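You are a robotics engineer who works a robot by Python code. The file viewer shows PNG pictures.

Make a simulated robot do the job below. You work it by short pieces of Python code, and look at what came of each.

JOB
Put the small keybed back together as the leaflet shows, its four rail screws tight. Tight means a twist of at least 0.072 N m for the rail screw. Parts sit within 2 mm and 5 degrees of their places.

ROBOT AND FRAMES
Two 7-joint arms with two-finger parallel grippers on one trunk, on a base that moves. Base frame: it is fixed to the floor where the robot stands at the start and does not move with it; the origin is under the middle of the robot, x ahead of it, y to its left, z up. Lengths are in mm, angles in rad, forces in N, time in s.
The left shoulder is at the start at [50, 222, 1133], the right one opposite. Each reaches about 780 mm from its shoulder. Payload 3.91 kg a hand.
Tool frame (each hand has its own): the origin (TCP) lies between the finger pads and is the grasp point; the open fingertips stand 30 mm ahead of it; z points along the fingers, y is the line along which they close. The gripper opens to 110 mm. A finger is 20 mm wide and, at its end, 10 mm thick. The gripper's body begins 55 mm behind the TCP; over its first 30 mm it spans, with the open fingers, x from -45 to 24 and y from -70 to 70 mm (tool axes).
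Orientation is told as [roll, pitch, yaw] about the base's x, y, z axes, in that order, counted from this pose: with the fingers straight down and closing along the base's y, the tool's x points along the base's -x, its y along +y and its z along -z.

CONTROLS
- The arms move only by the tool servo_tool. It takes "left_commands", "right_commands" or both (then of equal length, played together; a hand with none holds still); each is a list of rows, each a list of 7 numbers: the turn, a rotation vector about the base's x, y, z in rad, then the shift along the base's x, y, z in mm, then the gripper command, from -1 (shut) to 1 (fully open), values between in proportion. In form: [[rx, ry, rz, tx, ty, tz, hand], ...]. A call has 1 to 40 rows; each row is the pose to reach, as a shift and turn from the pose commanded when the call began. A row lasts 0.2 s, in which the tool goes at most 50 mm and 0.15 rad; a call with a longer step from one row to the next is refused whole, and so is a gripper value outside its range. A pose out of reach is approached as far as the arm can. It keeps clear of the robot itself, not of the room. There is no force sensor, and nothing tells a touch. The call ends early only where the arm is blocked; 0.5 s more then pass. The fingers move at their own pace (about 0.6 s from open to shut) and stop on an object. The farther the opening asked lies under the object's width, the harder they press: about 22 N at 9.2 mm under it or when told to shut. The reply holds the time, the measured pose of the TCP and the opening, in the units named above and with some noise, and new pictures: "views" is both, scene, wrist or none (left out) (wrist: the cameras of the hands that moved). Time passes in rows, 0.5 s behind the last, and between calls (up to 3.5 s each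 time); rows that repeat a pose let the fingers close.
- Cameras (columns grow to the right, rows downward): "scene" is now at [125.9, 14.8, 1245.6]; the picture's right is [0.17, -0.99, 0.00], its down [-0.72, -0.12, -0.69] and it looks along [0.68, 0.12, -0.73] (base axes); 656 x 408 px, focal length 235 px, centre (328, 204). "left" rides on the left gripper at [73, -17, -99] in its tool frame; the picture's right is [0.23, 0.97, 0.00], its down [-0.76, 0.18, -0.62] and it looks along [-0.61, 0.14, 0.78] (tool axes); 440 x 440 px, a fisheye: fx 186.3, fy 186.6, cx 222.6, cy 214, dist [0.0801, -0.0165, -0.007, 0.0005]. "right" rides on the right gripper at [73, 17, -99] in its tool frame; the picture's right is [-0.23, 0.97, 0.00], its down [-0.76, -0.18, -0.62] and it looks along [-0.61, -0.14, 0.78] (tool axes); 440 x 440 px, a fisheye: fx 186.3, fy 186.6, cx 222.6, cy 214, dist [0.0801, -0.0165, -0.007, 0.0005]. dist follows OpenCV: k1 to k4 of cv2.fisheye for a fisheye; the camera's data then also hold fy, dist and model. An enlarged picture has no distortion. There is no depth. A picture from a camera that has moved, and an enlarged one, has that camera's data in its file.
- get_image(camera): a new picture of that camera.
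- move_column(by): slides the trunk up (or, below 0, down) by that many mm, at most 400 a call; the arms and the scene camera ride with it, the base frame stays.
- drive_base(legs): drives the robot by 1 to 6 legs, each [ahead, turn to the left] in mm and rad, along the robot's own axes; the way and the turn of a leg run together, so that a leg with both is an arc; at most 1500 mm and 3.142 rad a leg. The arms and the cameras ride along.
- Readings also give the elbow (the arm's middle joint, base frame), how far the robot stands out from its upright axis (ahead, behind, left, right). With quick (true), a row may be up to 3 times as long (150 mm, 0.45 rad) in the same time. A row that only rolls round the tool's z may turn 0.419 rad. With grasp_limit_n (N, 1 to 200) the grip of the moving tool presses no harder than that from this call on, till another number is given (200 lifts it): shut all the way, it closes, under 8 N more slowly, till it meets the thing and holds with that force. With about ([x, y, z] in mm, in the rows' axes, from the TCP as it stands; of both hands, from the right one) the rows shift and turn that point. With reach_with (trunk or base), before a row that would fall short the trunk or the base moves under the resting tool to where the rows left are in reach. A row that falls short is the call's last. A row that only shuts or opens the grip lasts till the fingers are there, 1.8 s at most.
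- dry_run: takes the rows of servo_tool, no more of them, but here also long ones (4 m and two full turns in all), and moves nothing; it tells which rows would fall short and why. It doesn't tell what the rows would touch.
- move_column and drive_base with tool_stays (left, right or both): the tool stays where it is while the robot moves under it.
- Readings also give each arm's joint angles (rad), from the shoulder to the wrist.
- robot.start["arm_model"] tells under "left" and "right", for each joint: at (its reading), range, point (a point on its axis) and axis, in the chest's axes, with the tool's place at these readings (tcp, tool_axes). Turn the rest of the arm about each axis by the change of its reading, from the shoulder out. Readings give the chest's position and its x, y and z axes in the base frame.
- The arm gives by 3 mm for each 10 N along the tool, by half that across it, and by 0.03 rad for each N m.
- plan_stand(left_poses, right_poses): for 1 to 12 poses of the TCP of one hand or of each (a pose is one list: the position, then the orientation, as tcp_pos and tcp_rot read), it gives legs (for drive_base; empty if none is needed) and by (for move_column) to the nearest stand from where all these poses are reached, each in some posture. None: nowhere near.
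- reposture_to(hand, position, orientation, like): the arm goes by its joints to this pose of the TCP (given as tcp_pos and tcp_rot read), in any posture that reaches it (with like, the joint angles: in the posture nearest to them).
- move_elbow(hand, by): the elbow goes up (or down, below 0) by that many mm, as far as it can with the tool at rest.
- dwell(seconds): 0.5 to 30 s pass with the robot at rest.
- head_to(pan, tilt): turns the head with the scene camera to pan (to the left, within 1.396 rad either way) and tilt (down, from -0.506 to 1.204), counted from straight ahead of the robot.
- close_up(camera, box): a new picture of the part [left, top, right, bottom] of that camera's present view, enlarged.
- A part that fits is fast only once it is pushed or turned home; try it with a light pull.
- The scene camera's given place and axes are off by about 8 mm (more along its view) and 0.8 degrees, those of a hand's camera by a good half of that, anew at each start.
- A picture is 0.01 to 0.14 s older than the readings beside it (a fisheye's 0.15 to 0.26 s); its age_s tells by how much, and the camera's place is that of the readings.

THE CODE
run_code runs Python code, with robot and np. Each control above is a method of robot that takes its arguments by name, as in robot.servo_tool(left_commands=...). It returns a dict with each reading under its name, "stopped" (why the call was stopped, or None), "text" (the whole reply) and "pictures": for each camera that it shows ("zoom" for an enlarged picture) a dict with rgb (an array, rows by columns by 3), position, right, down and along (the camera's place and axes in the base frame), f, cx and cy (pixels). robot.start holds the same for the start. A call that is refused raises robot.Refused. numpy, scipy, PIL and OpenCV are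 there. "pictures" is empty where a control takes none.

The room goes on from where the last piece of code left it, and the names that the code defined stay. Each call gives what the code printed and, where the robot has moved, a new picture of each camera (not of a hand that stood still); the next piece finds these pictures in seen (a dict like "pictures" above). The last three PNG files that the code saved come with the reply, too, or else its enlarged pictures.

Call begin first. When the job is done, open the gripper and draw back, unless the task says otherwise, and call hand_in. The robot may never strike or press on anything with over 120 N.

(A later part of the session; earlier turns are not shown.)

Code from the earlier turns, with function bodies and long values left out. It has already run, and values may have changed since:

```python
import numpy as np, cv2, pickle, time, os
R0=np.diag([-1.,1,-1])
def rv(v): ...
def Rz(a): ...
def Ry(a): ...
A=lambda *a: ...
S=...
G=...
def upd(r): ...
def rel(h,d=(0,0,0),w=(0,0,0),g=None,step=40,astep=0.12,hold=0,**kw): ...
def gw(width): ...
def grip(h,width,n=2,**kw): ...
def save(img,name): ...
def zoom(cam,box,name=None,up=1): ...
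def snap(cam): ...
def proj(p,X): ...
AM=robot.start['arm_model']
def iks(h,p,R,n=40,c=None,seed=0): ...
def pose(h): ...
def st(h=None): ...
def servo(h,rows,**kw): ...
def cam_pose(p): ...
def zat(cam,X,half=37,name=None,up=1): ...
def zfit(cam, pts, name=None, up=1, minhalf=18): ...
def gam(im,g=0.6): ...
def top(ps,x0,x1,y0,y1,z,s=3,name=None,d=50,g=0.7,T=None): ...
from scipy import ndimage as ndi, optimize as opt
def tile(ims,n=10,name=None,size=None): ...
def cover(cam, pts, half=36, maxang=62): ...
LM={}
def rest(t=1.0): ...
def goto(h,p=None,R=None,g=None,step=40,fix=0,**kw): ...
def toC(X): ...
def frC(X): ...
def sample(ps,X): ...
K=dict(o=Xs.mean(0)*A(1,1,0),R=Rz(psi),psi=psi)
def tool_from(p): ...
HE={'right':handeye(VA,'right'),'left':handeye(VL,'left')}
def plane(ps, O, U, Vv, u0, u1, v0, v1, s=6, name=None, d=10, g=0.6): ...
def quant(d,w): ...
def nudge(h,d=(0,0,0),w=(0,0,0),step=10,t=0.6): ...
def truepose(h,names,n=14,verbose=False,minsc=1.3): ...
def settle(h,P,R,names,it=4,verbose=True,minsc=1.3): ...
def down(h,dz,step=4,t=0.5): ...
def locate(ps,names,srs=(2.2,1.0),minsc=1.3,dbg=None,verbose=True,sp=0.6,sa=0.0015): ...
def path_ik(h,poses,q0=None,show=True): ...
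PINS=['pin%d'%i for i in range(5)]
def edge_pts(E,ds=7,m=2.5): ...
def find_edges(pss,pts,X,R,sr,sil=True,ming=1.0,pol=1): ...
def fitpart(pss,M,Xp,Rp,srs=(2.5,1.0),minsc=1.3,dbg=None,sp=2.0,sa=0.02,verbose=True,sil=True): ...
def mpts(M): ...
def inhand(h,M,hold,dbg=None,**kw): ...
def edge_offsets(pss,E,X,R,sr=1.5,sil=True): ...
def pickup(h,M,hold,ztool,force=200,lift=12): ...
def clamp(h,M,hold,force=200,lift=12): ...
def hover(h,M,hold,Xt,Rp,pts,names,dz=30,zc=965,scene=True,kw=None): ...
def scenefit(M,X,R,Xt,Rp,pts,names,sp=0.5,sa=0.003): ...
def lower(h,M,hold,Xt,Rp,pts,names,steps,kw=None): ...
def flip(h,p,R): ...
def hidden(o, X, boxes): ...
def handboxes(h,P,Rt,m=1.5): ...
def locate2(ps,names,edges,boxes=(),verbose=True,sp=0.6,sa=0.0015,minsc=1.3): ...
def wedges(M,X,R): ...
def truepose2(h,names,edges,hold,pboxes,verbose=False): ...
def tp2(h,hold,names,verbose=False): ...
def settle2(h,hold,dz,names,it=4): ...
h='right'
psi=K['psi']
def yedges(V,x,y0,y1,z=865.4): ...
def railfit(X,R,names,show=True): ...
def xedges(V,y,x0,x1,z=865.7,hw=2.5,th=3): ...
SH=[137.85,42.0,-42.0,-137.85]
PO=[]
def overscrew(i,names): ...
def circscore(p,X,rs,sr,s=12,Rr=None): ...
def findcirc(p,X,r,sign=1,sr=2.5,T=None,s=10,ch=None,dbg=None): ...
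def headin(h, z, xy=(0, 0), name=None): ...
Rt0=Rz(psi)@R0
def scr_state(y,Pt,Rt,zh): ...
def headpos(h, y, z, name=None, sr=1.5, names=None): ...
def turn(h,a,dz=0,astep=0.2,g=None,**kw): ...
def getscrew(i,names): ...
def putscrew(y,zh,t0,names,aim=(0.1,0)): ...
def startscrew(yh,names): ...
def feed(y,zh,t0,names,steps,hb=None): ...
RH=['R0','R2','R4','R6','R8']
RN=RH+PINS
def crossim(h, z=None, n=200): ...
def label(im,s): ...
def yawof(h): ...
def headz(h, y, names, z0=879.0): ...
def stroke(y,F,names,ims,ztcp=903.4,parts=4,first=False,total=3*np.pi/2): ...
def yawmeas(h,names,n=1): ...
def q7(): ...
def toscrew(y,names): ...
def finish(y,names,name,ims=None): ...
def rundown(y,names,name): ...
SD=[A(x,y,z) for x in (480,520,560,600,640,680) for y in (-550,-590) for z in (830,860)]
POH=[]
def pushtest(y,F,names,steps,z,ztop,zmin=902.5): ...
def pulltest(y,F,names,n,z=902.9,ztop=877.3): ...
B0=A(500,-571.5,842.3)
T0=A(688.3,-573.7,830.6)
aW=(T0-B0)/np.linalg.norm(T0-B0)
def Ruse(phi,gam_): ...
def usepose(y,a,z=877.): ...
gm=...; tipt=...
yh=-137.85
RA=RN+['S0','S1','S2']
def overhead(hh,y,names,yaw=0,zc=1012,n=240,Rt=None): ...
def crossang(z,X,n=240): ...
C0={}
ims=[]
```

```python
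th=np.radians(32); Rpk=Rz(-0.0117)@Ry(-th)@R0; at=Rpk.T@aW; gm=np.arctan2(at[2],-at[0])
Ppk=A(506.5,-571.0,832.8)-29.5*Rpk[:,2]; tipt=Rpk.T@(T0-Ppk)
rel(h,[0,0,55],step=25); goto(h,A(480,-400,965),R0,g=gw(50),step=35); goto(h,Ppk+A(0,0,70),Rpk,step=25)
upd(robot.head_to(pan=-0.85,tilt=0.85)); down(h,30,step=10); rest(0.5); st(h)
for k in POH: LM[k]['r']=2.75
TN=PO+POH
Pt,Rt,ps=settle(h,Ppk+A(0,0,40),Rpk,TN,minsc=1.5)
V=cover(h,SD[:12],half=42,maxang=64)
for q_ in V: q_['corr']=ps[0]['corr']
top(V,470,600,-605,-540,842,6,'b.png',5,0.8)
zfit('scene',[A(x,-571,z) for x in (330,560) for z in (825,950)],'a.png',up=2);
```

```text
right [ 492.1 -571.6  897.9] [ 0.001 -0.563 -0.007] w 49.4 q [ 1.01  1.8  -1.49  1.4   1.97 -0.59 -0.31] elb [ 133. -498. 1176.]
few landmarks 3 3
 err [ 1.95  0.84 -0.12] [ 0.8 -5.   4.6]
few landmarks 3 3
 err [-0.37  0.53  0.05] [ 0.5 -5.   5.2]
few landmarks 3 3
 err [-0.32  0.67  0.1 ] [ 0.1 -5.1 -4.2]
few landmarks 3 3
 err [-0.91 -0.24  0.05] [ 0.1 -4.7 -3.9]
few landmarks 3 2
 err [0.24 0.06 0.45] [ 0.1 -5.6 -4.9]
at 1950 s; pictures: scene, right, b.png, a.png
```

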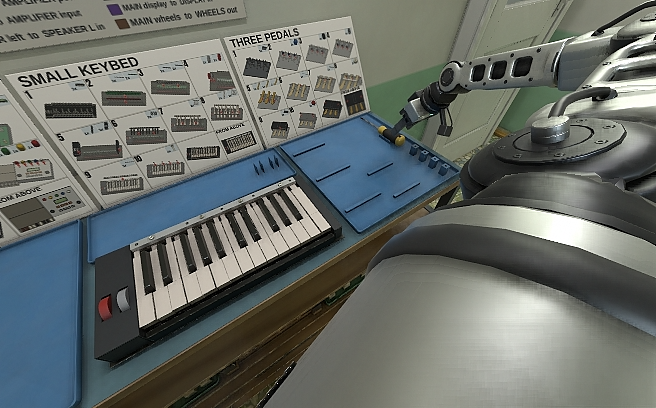

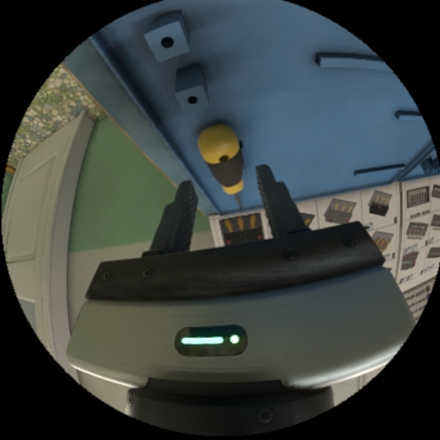

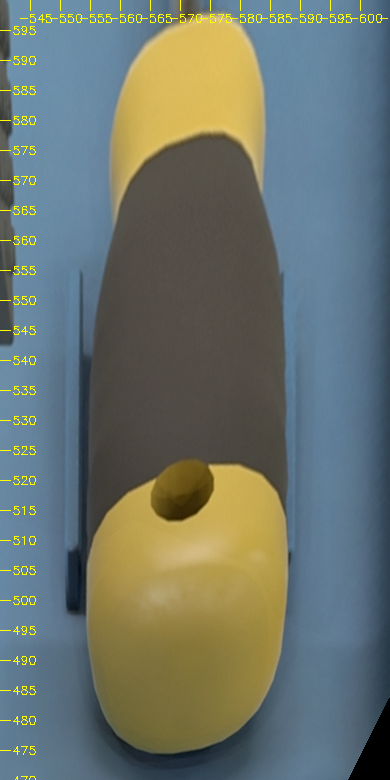

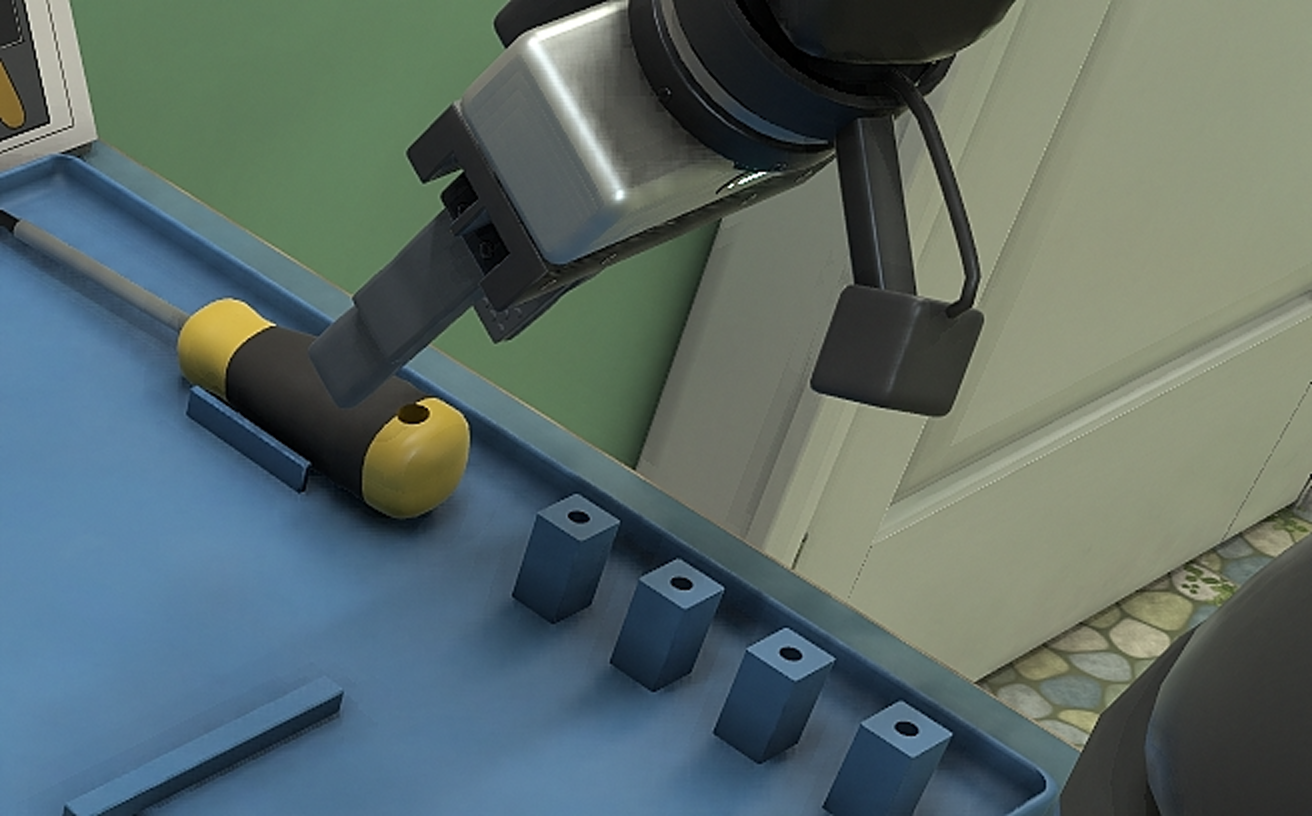

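```python
Ppk=A(511.5,-571.0,832.8)-29.5*Rpk[:,2]; tipt=Rpk.T@(T0-Ppk)
grip(h,42); nudge(h,[5,0,0]); down(h,30,step=5)
Pt,Rt,ps=settle(h,Ppk+A(0,0,10),Rpk,TN,minsc=1.5,it=2)
down(h,7,step=2); Pt,Rt,ps=truepose(h,TN,minsc=1.5); print(Pt-Ppk); down(h,round(Pt[2]-Ppk[2]),step=1); Pt,Rt,ps=truepose(h,TN,minsc=1.5); print(Pt-Ppk); st(h)
zfit('scene',[A(x,-571,z) for x in (450,600) for z in (825,880)],'a.png',up=2); zat(h,B0,half=60,name='b.png',up=2);
```

```text
err [ 0.53 -0.46  0.1 ] [-0.3 -4.7 -4.4]
few landmarks 0 0
 err [-1.46 -0.75  0.1 ] [-0.2 -4.7 -6.6]
 err [1.13 0.84 0.15] [ 0.5 -4.3  4.3]
[1.119 0.648 3.383]
[1.185 0.516 0.565]
right [ 496.4 -571.2  857.8] [-0.    -0.563 -0.009] w 41.5 q [ 0.99  1.72 -1.58  1.33  2.06 -0.49 -0.39] elb [ 153. -501. 1162.]
at 1960 s; pictures: scene, right, a.png, b.png
```

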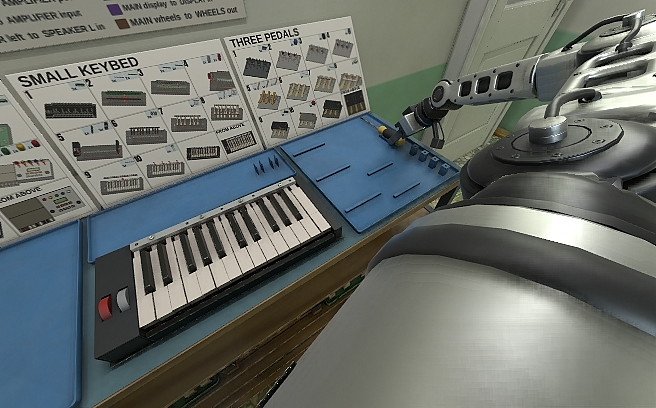

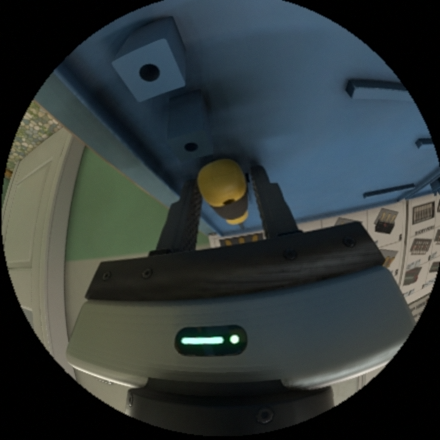

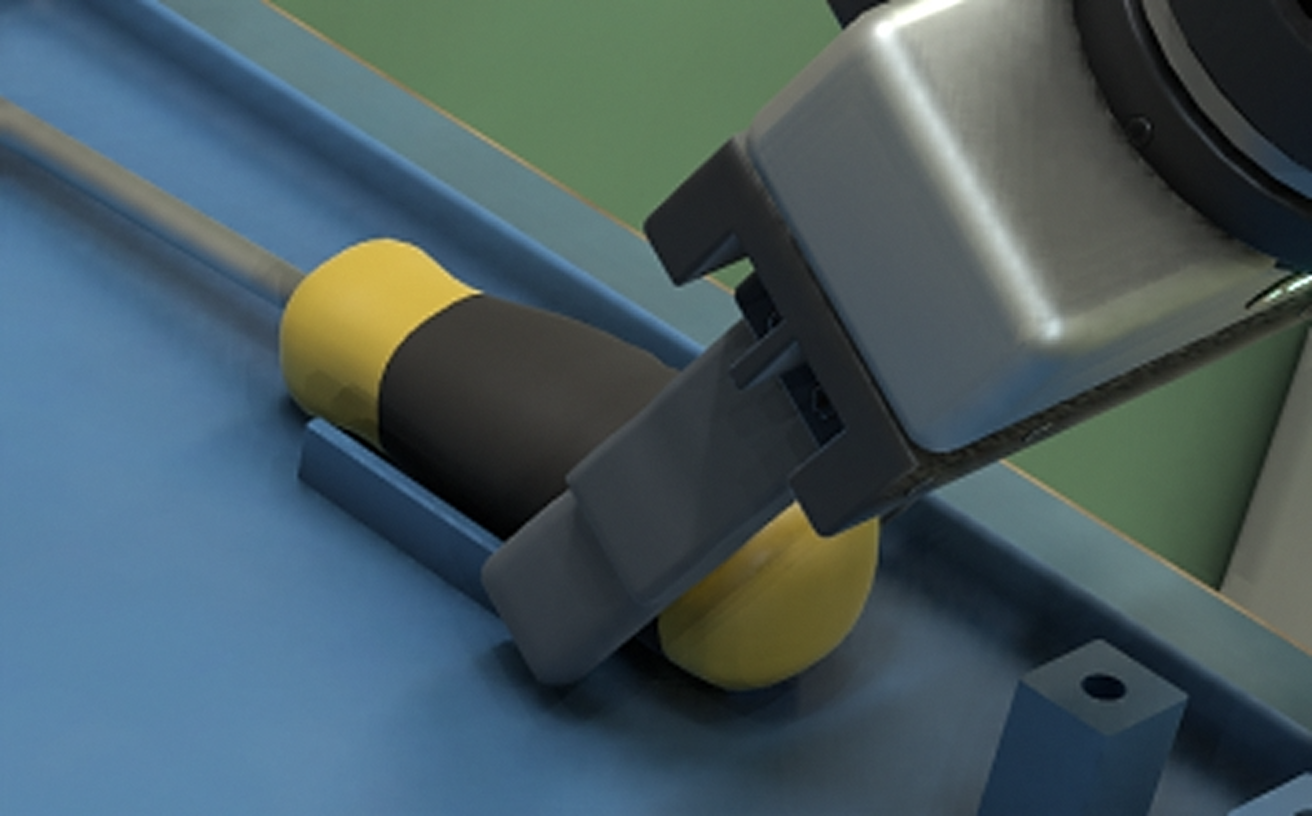

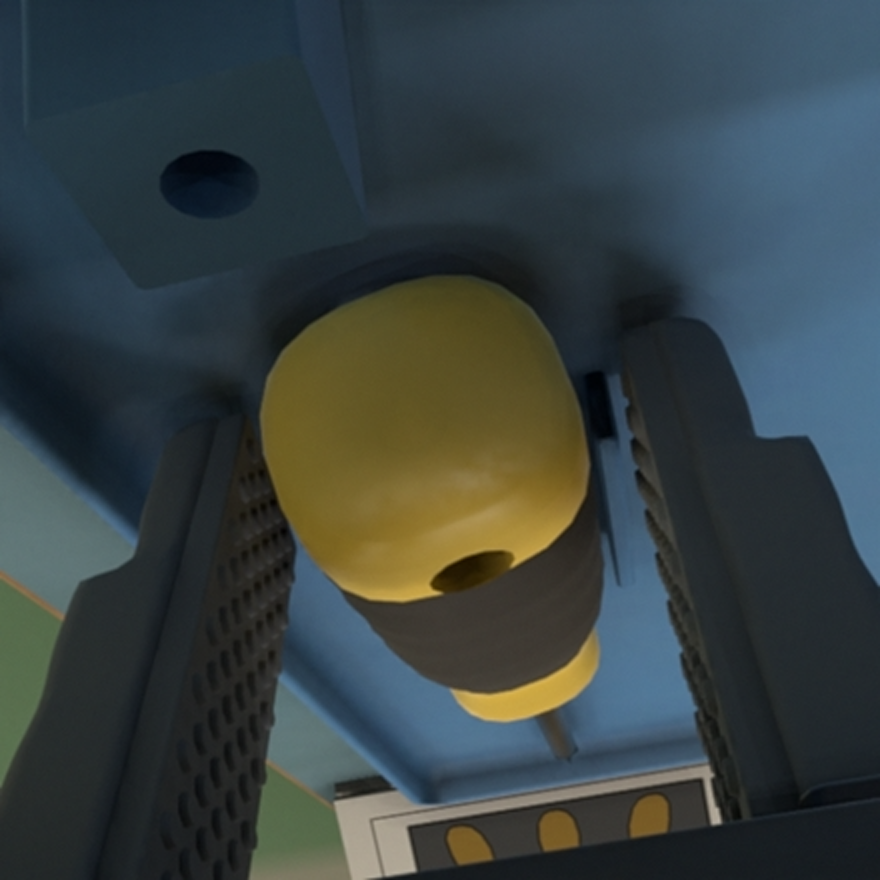

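```python
Ptrue0,Rtrue0=Pt.copy(),Rt.copy(); Pread0,Rread0=pose(h); tipt=Rtrue0.T@(T0-Ptrue0); at=Rtrue0.T@aW; print(tipt,at)
def ownview(h,half=48):
    p=snap(h); P,Rt=tool_from(p); u,v=proj(p,P+Rt@(tipt-at*150)); box=S.setdefault('ownbox',[u-half,v-half-4,u+half,v+half-4]); return zoom(h,box)
S.pop('ownbox',None); o0=ownview(h)
grip(h,0,n=2,grasp_limit_n=12); grip(h,0,n=2,grasp_limit_n=200); rest(0.6); st(h); o1=ownview(h)
rel(h,[0,0,15],step=2); rest(1.0); o2=ownview(h); rest(2.0); o3=ownview(h); st(h)
tile([gam(o['rgb'],0.75) for o in (o0,o1,o2,o3)],2,'a.png'); zfit('scene',[A(x,-571,z) for x in (470,700) for z in (825,880)],'b.png',up=2);
```

```text
[-146.902   -1.677  125.602] [-0.811 -0.003  0.585]
right [ 496.3 -571.2  857.9] [-0.001 -0.563 -0.011] w 32.5 q [ 0.99  1.72 -1.58  1.33  2.06 -0.49 -0.39] elb [ 153. -501. 1162.]
right [ 494.4 -571.7  872.9] [ 0.    -0.559 -0.009] w 32.5 q [ 1.    1.75 -1.54  1.35  2.02 -0.53 -0.35] elb [ 147. -498. 1166.]
at 1967 s; pictures: scene, right, a.png, b.png
```

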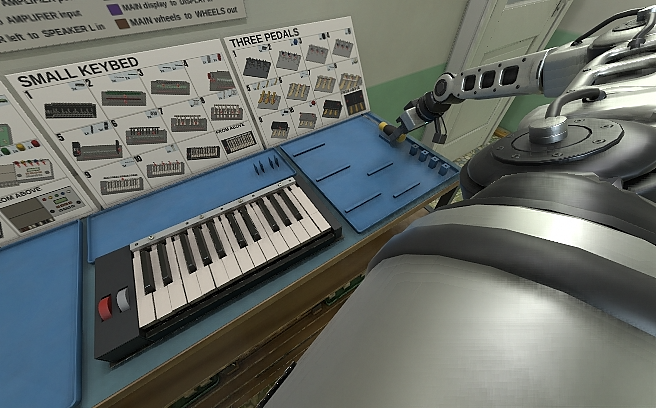

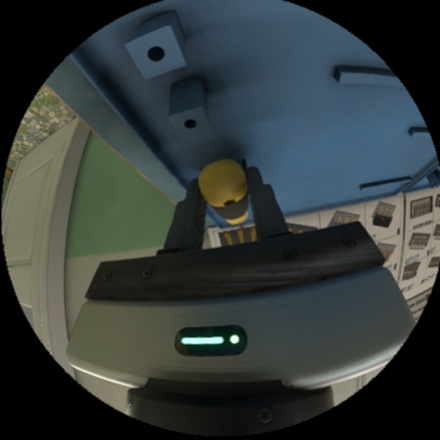

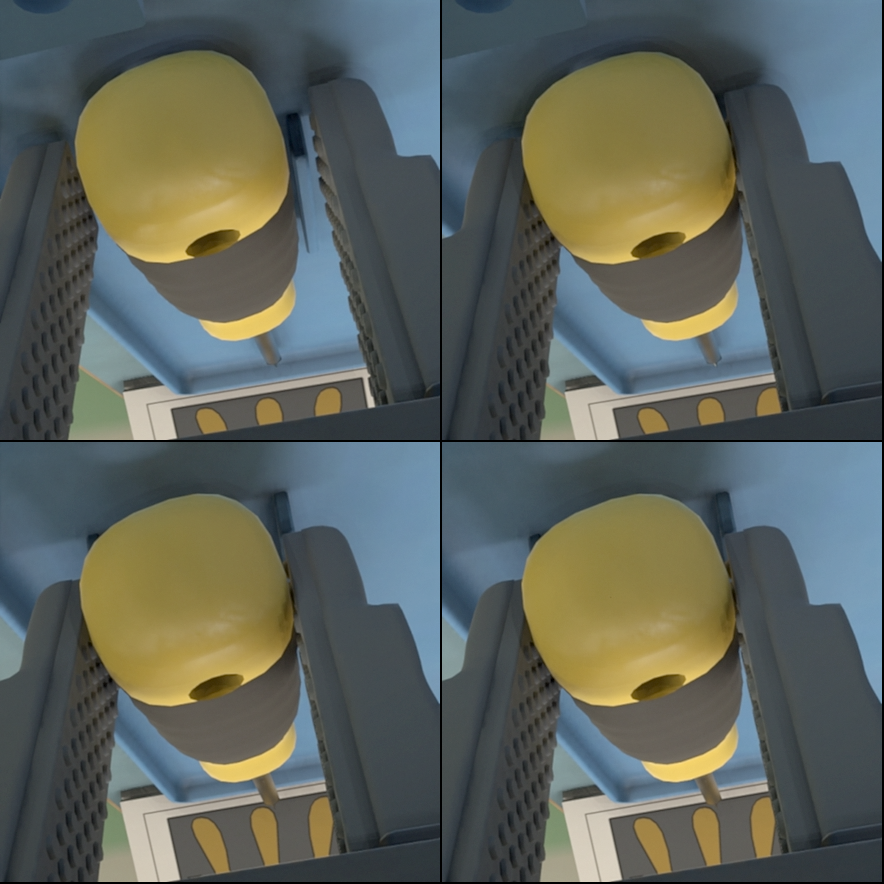

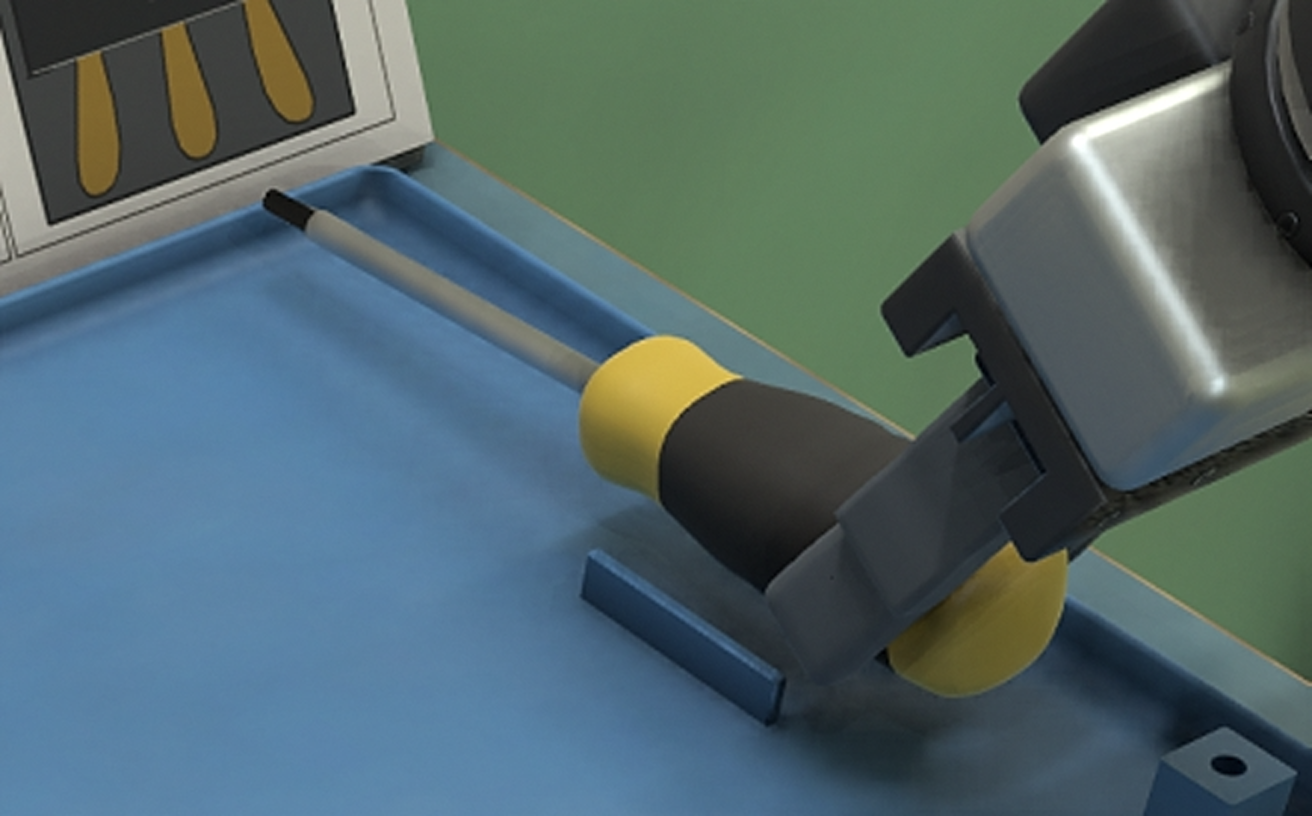

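```python
rel(h,[0,0,85],step=12); upd(robot.head_to(pan=-0.25,tilt=0.8))
goto(h,A(480,-400,1105),Rpk,step=20); st(h)
gm=np.arctan2(at[2],-at[0])
goto(h,A(480,-330,1105),Ruse(np.radians(100),gm),step=10,astep=0.07); rest(1.0); st(h)
o4=ownview(h); P,Rt=pose(h); print(P+Rt@tipt,Rt@at)
tile([gam(o['rgb'],0.75) for o in (o3,o4)],2,'a.png');
```

```text
right [ 479.9 -400.  1105.3] [-0.001 -0.559 -0.009] w 32.5 q [ 0.99  1.89 -0.73  1.97  1.61 -1.25  0.45] elb [ 114. -499. 1205.]
right [ 481.  -329.1 1105.3] [-0.003  0.939 -1.395] w 32.5 q [ 0.88  1.37 -0.49  1.28  2.32 -1.88  1.78] elb [ 235. -471. 1124.]
[ 476.435 -315.053  912.578] [-0.003 -0.007 -1.   ]
at 1980 s; pictures: scene, right, a.png
```

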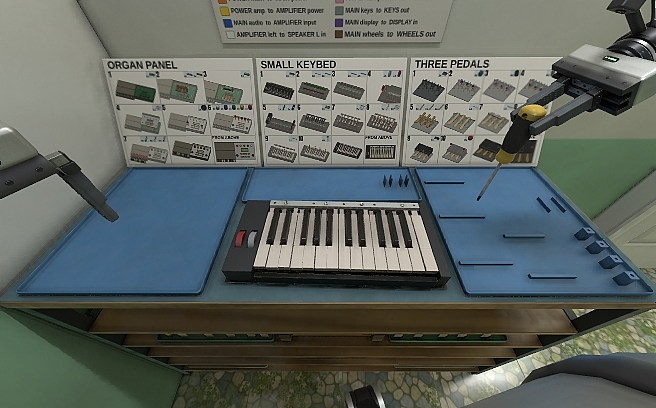

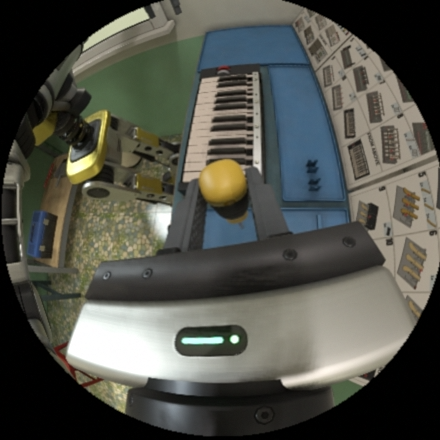

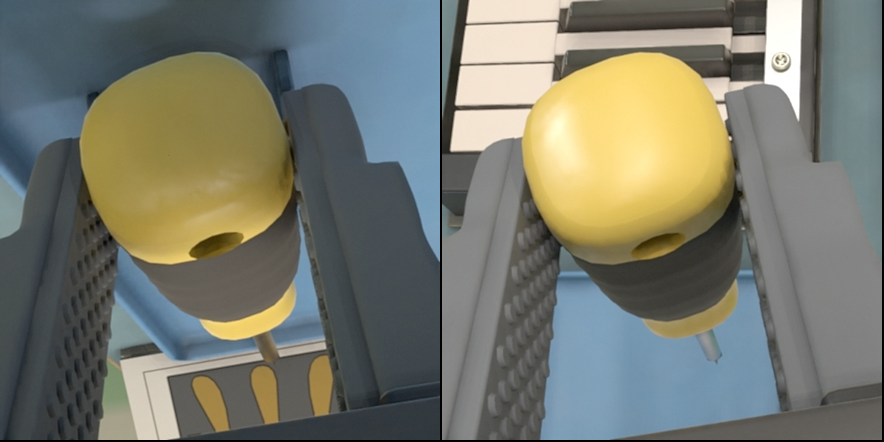

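```python
def obspose(y,az=-55,d=78,z=917):
    R_=Rz(np.radians(az))@Ry(-np.radians(30))@R0; X=frC(A(0,y,0)); return A(X[0]-d*np.cos(np.radians(az)),X[1]-d*np.sin(np.radians(az)),z),R_
q=path_ik('left',[(A(400,300,1100),Rz(0.6)@R0)])
q2=q.copy(); q2[4]+=np.pi; q2[5]*=-1; q2[6]+=np.pi
path_ik('left',[(A(400,300,1100),Rz(0.6)@R0)]+[(obspose(137.85)[0]+A(0,60,80),obspose(0)[1])]+[obspose(y) for y in SH],q0=q2); st('left')
```

```text
[ 400.  300. 1100.] [ 1.7   0.71 -1.3   1.61 -1.45  1.92 -1.85] err 0.0005 elb [ 180.  457. 1189.]
[ 400.  300. 1100.] [ 1.7   0.71 -1.3   1.61  1.69 -1.92  1.29] err 0.0006 elb [ 180.  457. 1189.]
[466. 235. 997.] [ 1.34  0.74 -1.23  1.65  1.59 -1.27 -0.34] err 0.0 elb [ 171.  462. 1108.]
[466. 175. 917.] [ 1.22  0.62 -1.33  1.66  1.4  -1.11 -0.23] err 0.0001 elb [ 190.  436. 1071.]
[463.  79. 917.] [ 1.24  0.39 -1.39  1.65  1.26 -1.12  0.02] err 0.0001 elb [ 232.  384. 1065.]
[460.  -5. 917.] [ 1.25  0.16 -1.43  1.56  1.17 -1.14  0.17] err 0.0001 elb [ 262.  323. 1064.]
[ 457. -101.  917.] [ 1.26 -0.13 -1.46  1.34  1.11 -1.14  0.26] err 0.0002 elb [ 280.  238. 1067.]
left [ 261.2  312.2 1079.5] [-0.004 -0.001  1.05 ] w 109.6 q [ 1.68  1.11 -1.25  2.2  -1.28  1.88 -1.2 ] elb [  74.  515. 1177.]
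at 1980 s; pictures: none, as the robot has not moved
```

```python
Pf,Rf=A(470,220,1100),Rz(0.4)@Ry(-0.7)@R0
path_ik('left',[(Pf,Rf)])
flip('left',Pf,Rf)
yh=42.0; P,R_=obspose(yh)
goto('left',P+A(0,40,90),R_,step=25); goto('left',P,R_,step=15); rest(0.8); st('left')
```

```text
[ 470.  220. 1100.] [ 1.74  0.53 -1.47  1.88 -2.07  1.65 -1.7 ] err 0.0008 elb [ 216.  420. 1202.]
left [ 469.4  220.7 1099.6] [-0.    -0.701  0.395] w 109.6 q [ 1.79  0.54 -1.5   1.88  1.1  -1.62  1.46] elb [ 211.  421. 1209.]
left [462.8  79.3 916.6] [-0.004 -0.525 -0.955] w 109.6 q [ 1.4   0.4  -1.58  1.66  1.38 -0.99  0.06] elb [ 243.  391. 1100.]
at 1993 s; pictures: scene, left
```

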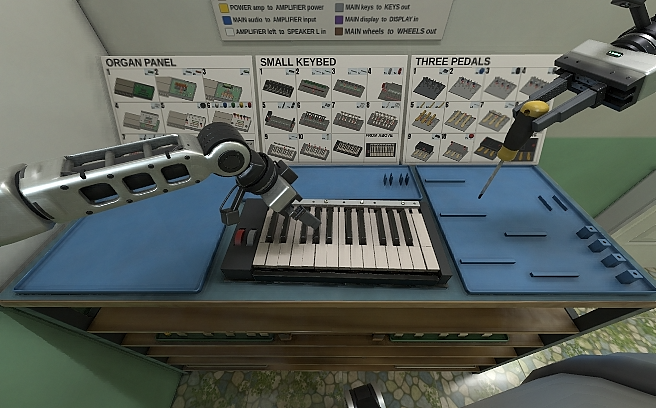

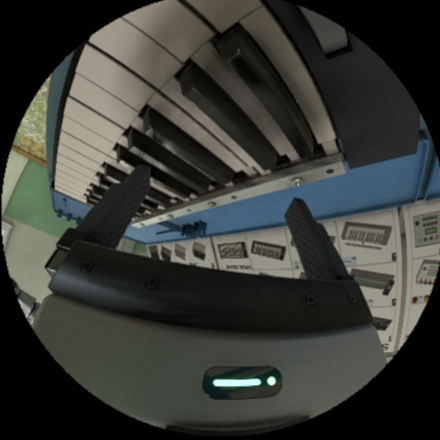

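```python
def usepose(y,a,z=877.,xy=(0,0)):
    R_=Ruse(np.radians(a),gm)@Rc0; return frC(A(xy[0],y+xy[1],z))-R_@tipt,R_
# small correction so that the shaft, as held, is upright
a_nom=A(-np.cos(gm),0,np.sin(gm)); Rc0=rv(np.cross(at,a_nom))
P,R_=usepose(yh,114,915); goto(h,P,R_,step=20); P,R_=usepose(yh,114,889); goto(h,P,R_,step=6); rest(1.0); st(h)
def sideviews(y,z0=866,z1=905,name='a.png',s=16,w=13):
    X=frC(A(0,y,(z0+z1)/2)); out=[]; pics=[]
    for cam in ('scene','left'):
        nm=[k for k in RH+(PINS if cam=='left' else []) ]
        ps=cover(cam,[LM[k]['X'] for k in nm],half=37); O,e=locate(ps,nm,minsc=1.5,verbose=False,sp=0.8,sa=0.002)
        q=zfit(cam,[X+A(a,b,c) for a in(-w*.7,w*.7) for b in(-w*.7,w*.7) for c in(z0-X[2],z1-X[2])],minhalf=18); q['corr']=ps[0]['corr']; pics.append(q)
        d=X-cam_pose(q)[0]; U=A(d[1],-d[0],0); U/=np.linalg.norm(U)
        im=plane([q],A(X[0],X[1],0),U,A(0,0,1),-w,w,z0,z1,s,None,2,0.7); cv2.line(im,(int(w*s),0),(int(w*s),25),(255,0,0),1); cv2.line(im,(int(w*s),im.shape[0]-25),(int(w*s),im.shape[0]),(255,0,0),1); out.append(im)
        S['U'+cam]=U; S['el'+cam]=np.arctan2(-d[2],np.hypot(d[0],d[1]))
    if name: tile(out,2,name)
    return out,pics
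out,pics=sideviews(yh,866,915); print(S['Uscene']@K['R'],S['Uleft']@K['R'],np.degrees([S['elscene'],S['elleft']])); P,Rt=pose(h); print(toC(P+Rt@tipt),Rt@at)
save(cv2.resize(gam(ownview(h)['rgb'],0.8),None,fx=1.5,fy=1.5),'b.png')
```

```text
right [ 515.5    1.6 1081.3] [ 0.     0.947 -1.15 ] w 32.5 q [ 1.21  0.64 -0.81  1.35  2.01 -1.58  2.12] elb [ 373. -306. 1079.]
[ 0.048 -0.999  0.   ] [-0.745 -0.667  0.   ] [44.576 20.574]
[ -0.453  42.678 888.698] [-0.003  0.    -1.   ]
at 1999 s; pictures: scene, right, a.png, b.png
```

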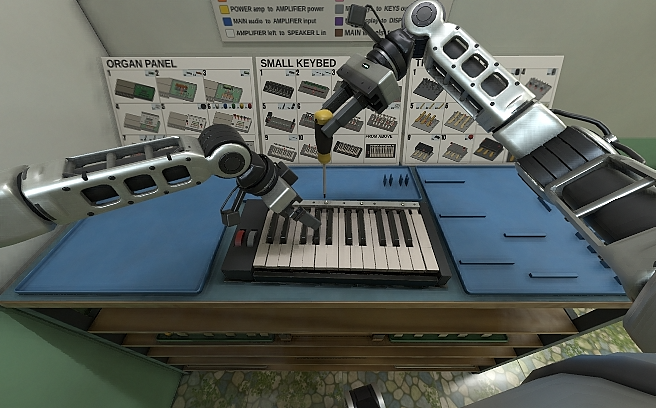

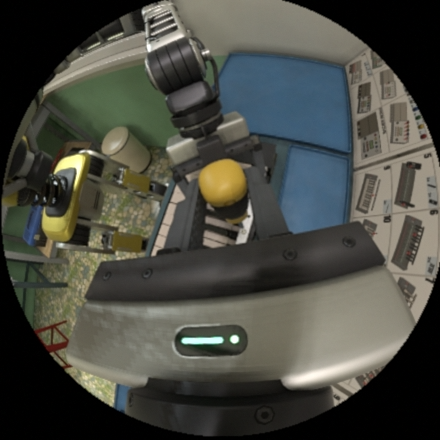

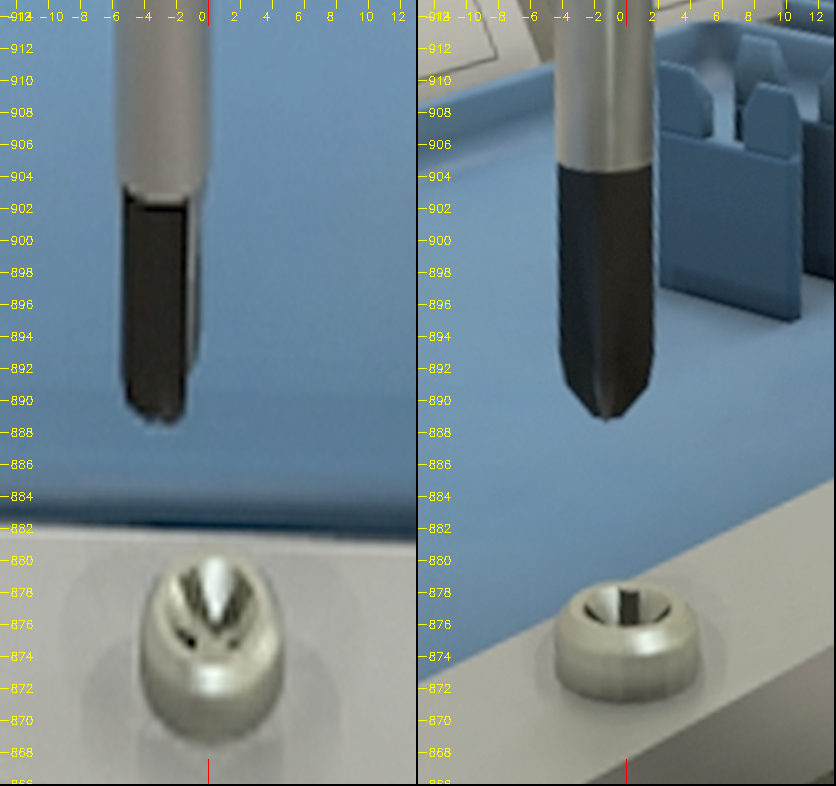

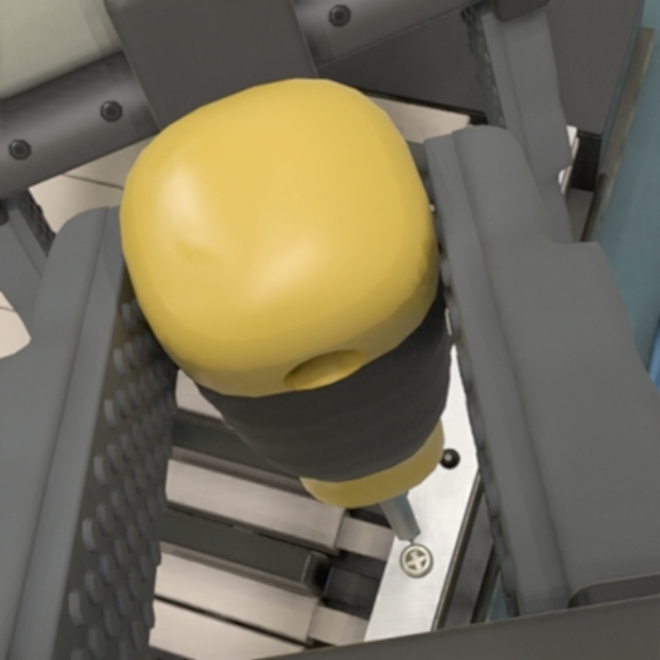

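```python
src='''
def tipmeas(y,zguess,name='a.png',verbose=True):
    out,pics=sideviews(y,866,max(905,zguess+27),name); X=frC(A(0,y,0)); us=[]; hs=[]
    for cam,q in zip(('scene','left'),pics):
        U=S['U'+cam]; u=np.arange(-9,9,0.05); zs=np.linspace(zguess+18,zguess+25,15)
        pr=np.sqrt(sample(q,X+u[None,:,None]*U+zs[:,None,None]*A(0,0,1)).astype(float)+4).mean(0)
        g=np.abs(ndi.gaussian_filter1d(pr[:,2]-pr[:,0],3,order=1))*2+np.abs(ndi.gaussian_filter1d(pr.mean(1),3,order=1)); g=np.sqrt(g)
        best=max((g[i]+g[i+w],i,w) for w in range(116,128) for i in range(len(u)-w)); uc=u[best[1]]+best[2]*0.025; us.append(uc)
        if cam=='left':
            z=np.arange(zguess+9,zguess+22,0.05); pz=np.sqrt(sample(q,X+(uc+np.linspace(-1.5,1.5,11))[None,:,None]*U+z[:,None,None]*A(0,0,1)).astype(float).mean(2)+4).mean(1)
            zb=z[np.argmax(ndi.gaussian_filter1d(pz,3,order=1))]
    Mx=np.array([S['Uscene'][:2],S['Uleft'][:2]]); d=np.linalg.solve(Mx,np.array(us)-A(0.15,0.05)); Ul=S['Uleft']; dep=d@A(-Ul[1],Ul[0])
    zt=zb-dep*np.tan(S['elleft'])-15.2
    if verbose: print('tip off (W)',d.round(2),'z %.2f'%zt)
    return A(d[0],d[1],zt),out
def centre(y,z,it=3):
    for i in range(it+1):
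        t,out=tipmeas(y,z); z=t[2]
        if i==it or not nudge(h,[-t[0],-t[1],0],t=0.8): break
    return t
'''
open('/workdir/lib38.py','w').write(src); exec(src)
t=centre(yh,889); down(h,9,step=2,t=0.8); t=centre(yh,880)
```

```text
tip off (W) [-0.65  2.97] z 890.05
tip off (W) [-0.04  0.47] z 890.30
tip off (W) [-0.08  0.8 ] z 880.96
tip off (W) [ 0.14 -0.6 ] z 880.60
at 2004 s; pictures: scene, right, a.png
```

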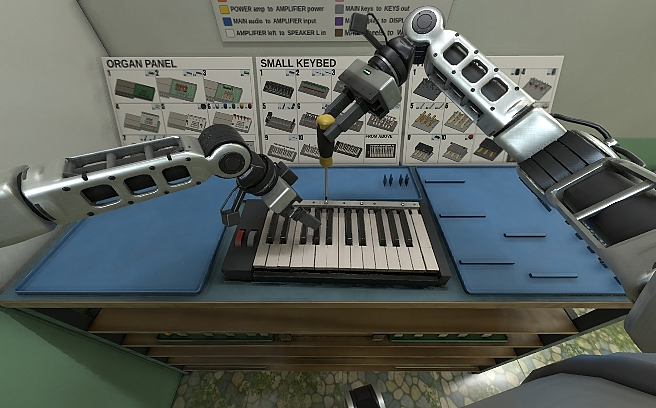

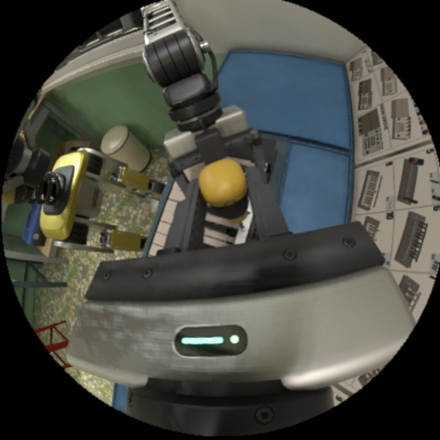

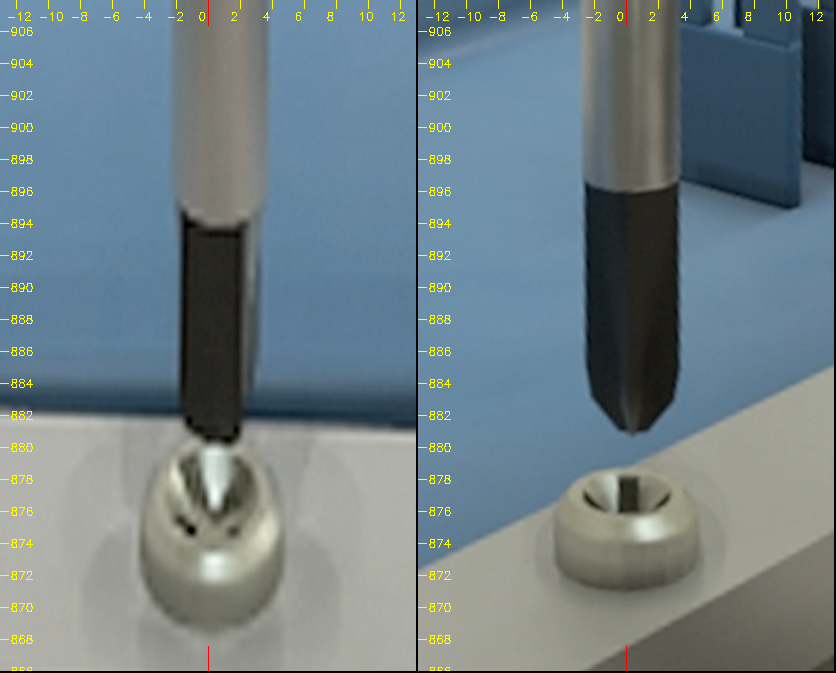

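```python
ims=[]; z=t[2]; oa=ownview(h)
for dz in (3,2,1,1,1):
    down(h,dz,step=1,t=0.7); t,out=tipmeas(yh,max(z-dz,874)); z=t[2]; ims.append(label(out[1][250:],'z %.2f'%z))
tile(ims,3,'a.png'); tile([gam(o['rgb'],0.8) for o in (oa,ownview(h))],2,'b.png');
```

```text
tip off (W) [ 0.16 -0.55] z 877.89
tip off (W) [ 0.32 -0.5 ] z 875.95
tip off (W) [ 0.37 -0.45] z 874.72
tip off (W) [ 0.44 -0.29] z 873.50
tip off (W) [ 0.42 -0.34] z 873.49
at 2010 s; pictures: scene, right, a.png, b.png
```

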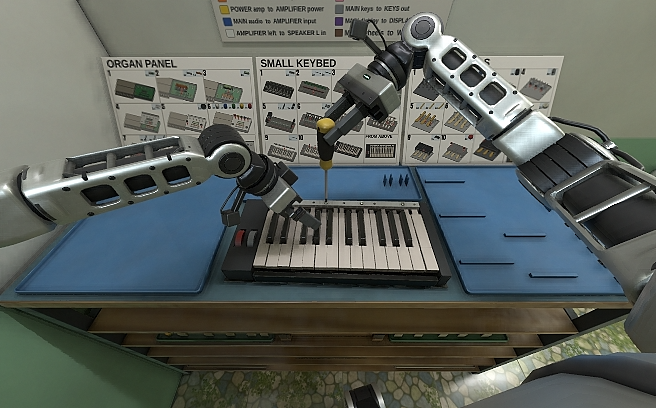

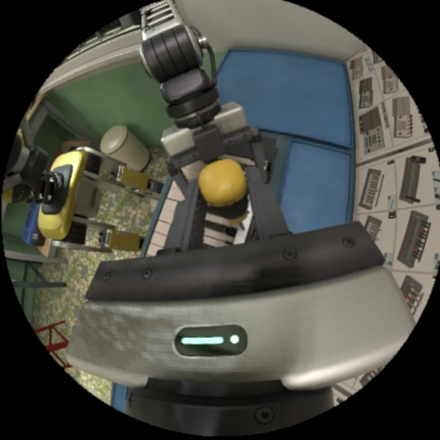

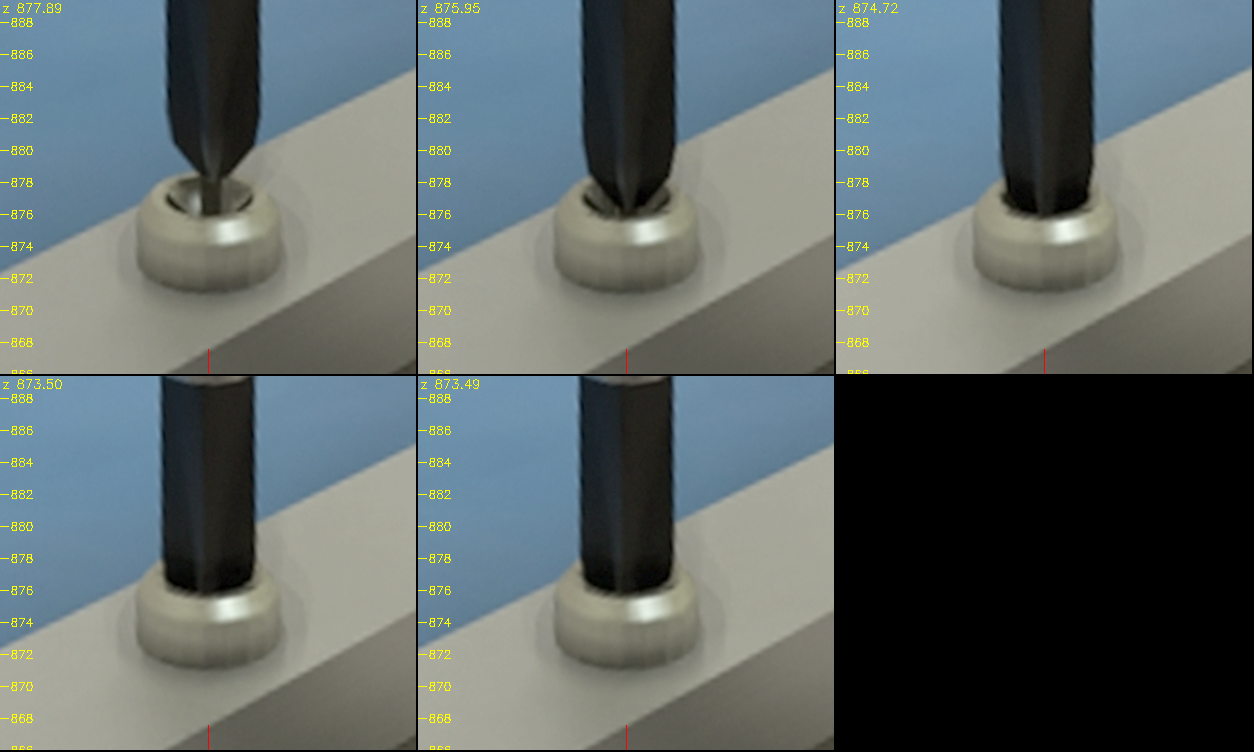

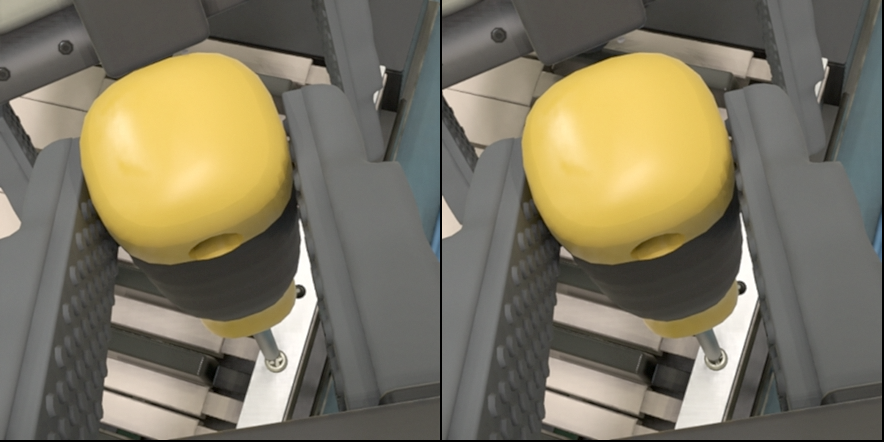

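```python
src='''
def swing(y,deg):
    P=pose(h)[0]; X=frC(A(0,y,0)); ab=pose(h)[1]@tipt; ab=A(ab[0],ab[1],0)*0.5+0.5*A(X[0]-P[0],X[1]-P[1],0)
    a=-np.radians(deg); n=int(np.ceil(abs(a)/0.03)); r=servo(h,[[0,0,a*(i+1)/n,0,0,0,G[h]] for i in range(n)],about=ab); rest(0.6); return r
def azim(): z=pose(h)[1][:,2]; return np.degrees(np.arctan2(z[1],z[0]))
def headview(y,cam='left',n=240):
    X=frC(A(0,y,877.3)); nm=RH+(PINS if cam=='left' else [])
    ps=cover(cam,[LM[k]['X'] for k in nm],half=37); locate(ps,nm,minsc=1.5,verbose=False,sp=0.8,sa=0.002); q=zat(cam,X,half=18); q['corr']=ps[0]['corr']
    return crossang(q,X,n)
'''
open('/workdir/lib39.py','w').write(src); exec(src)
down(h,2,step=1,t=0.6); ims=[]; own=[]; t,out=tipmeas(yh,874); ims.append(label(out[1][250:],'az %.1f z %.2f'%(azim(),t[2]))); own.append(gam(ownview(h)['rgb'],0.8))
for k in range(5):
    swing(yh,5); t,out=tipmeas(yh,874); ims.append(label(out[1][250:],'az %.1f z %.2f'%(azim(),t[2]))); own.append(gam(ownview(h)['rgb'],0.8))
    if t[2]>874.6: print('bit climbing'); break
st(h); tile(ims,3,'a.png'); tile(own,3,'b.png');
```

```text
tip off (W) [ 0.41 -0.37] z 873.53
tip off (W) [ 0.4  -0.32] z 873.50
tip off (W) [ 0.28 -0.3 ] z 873.49
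tip off (W) [ 0.2  -0.32] z 873.45
tip off (W) [ 0.17 -0.25] z 873.43
tip off (W) [ 0.22 -0.3 ] z 873.40
right [ 506.8   -4.2 1065.5] [ 0.016  0.955 -1.572] w 32.5 q [ 1.06  0.84 -0.78  1.75  1.8  -1.18  2.55] elb [ 335. -364. 1059.]
at 2019 s; pictures: scene, right, a.png, b.png
```

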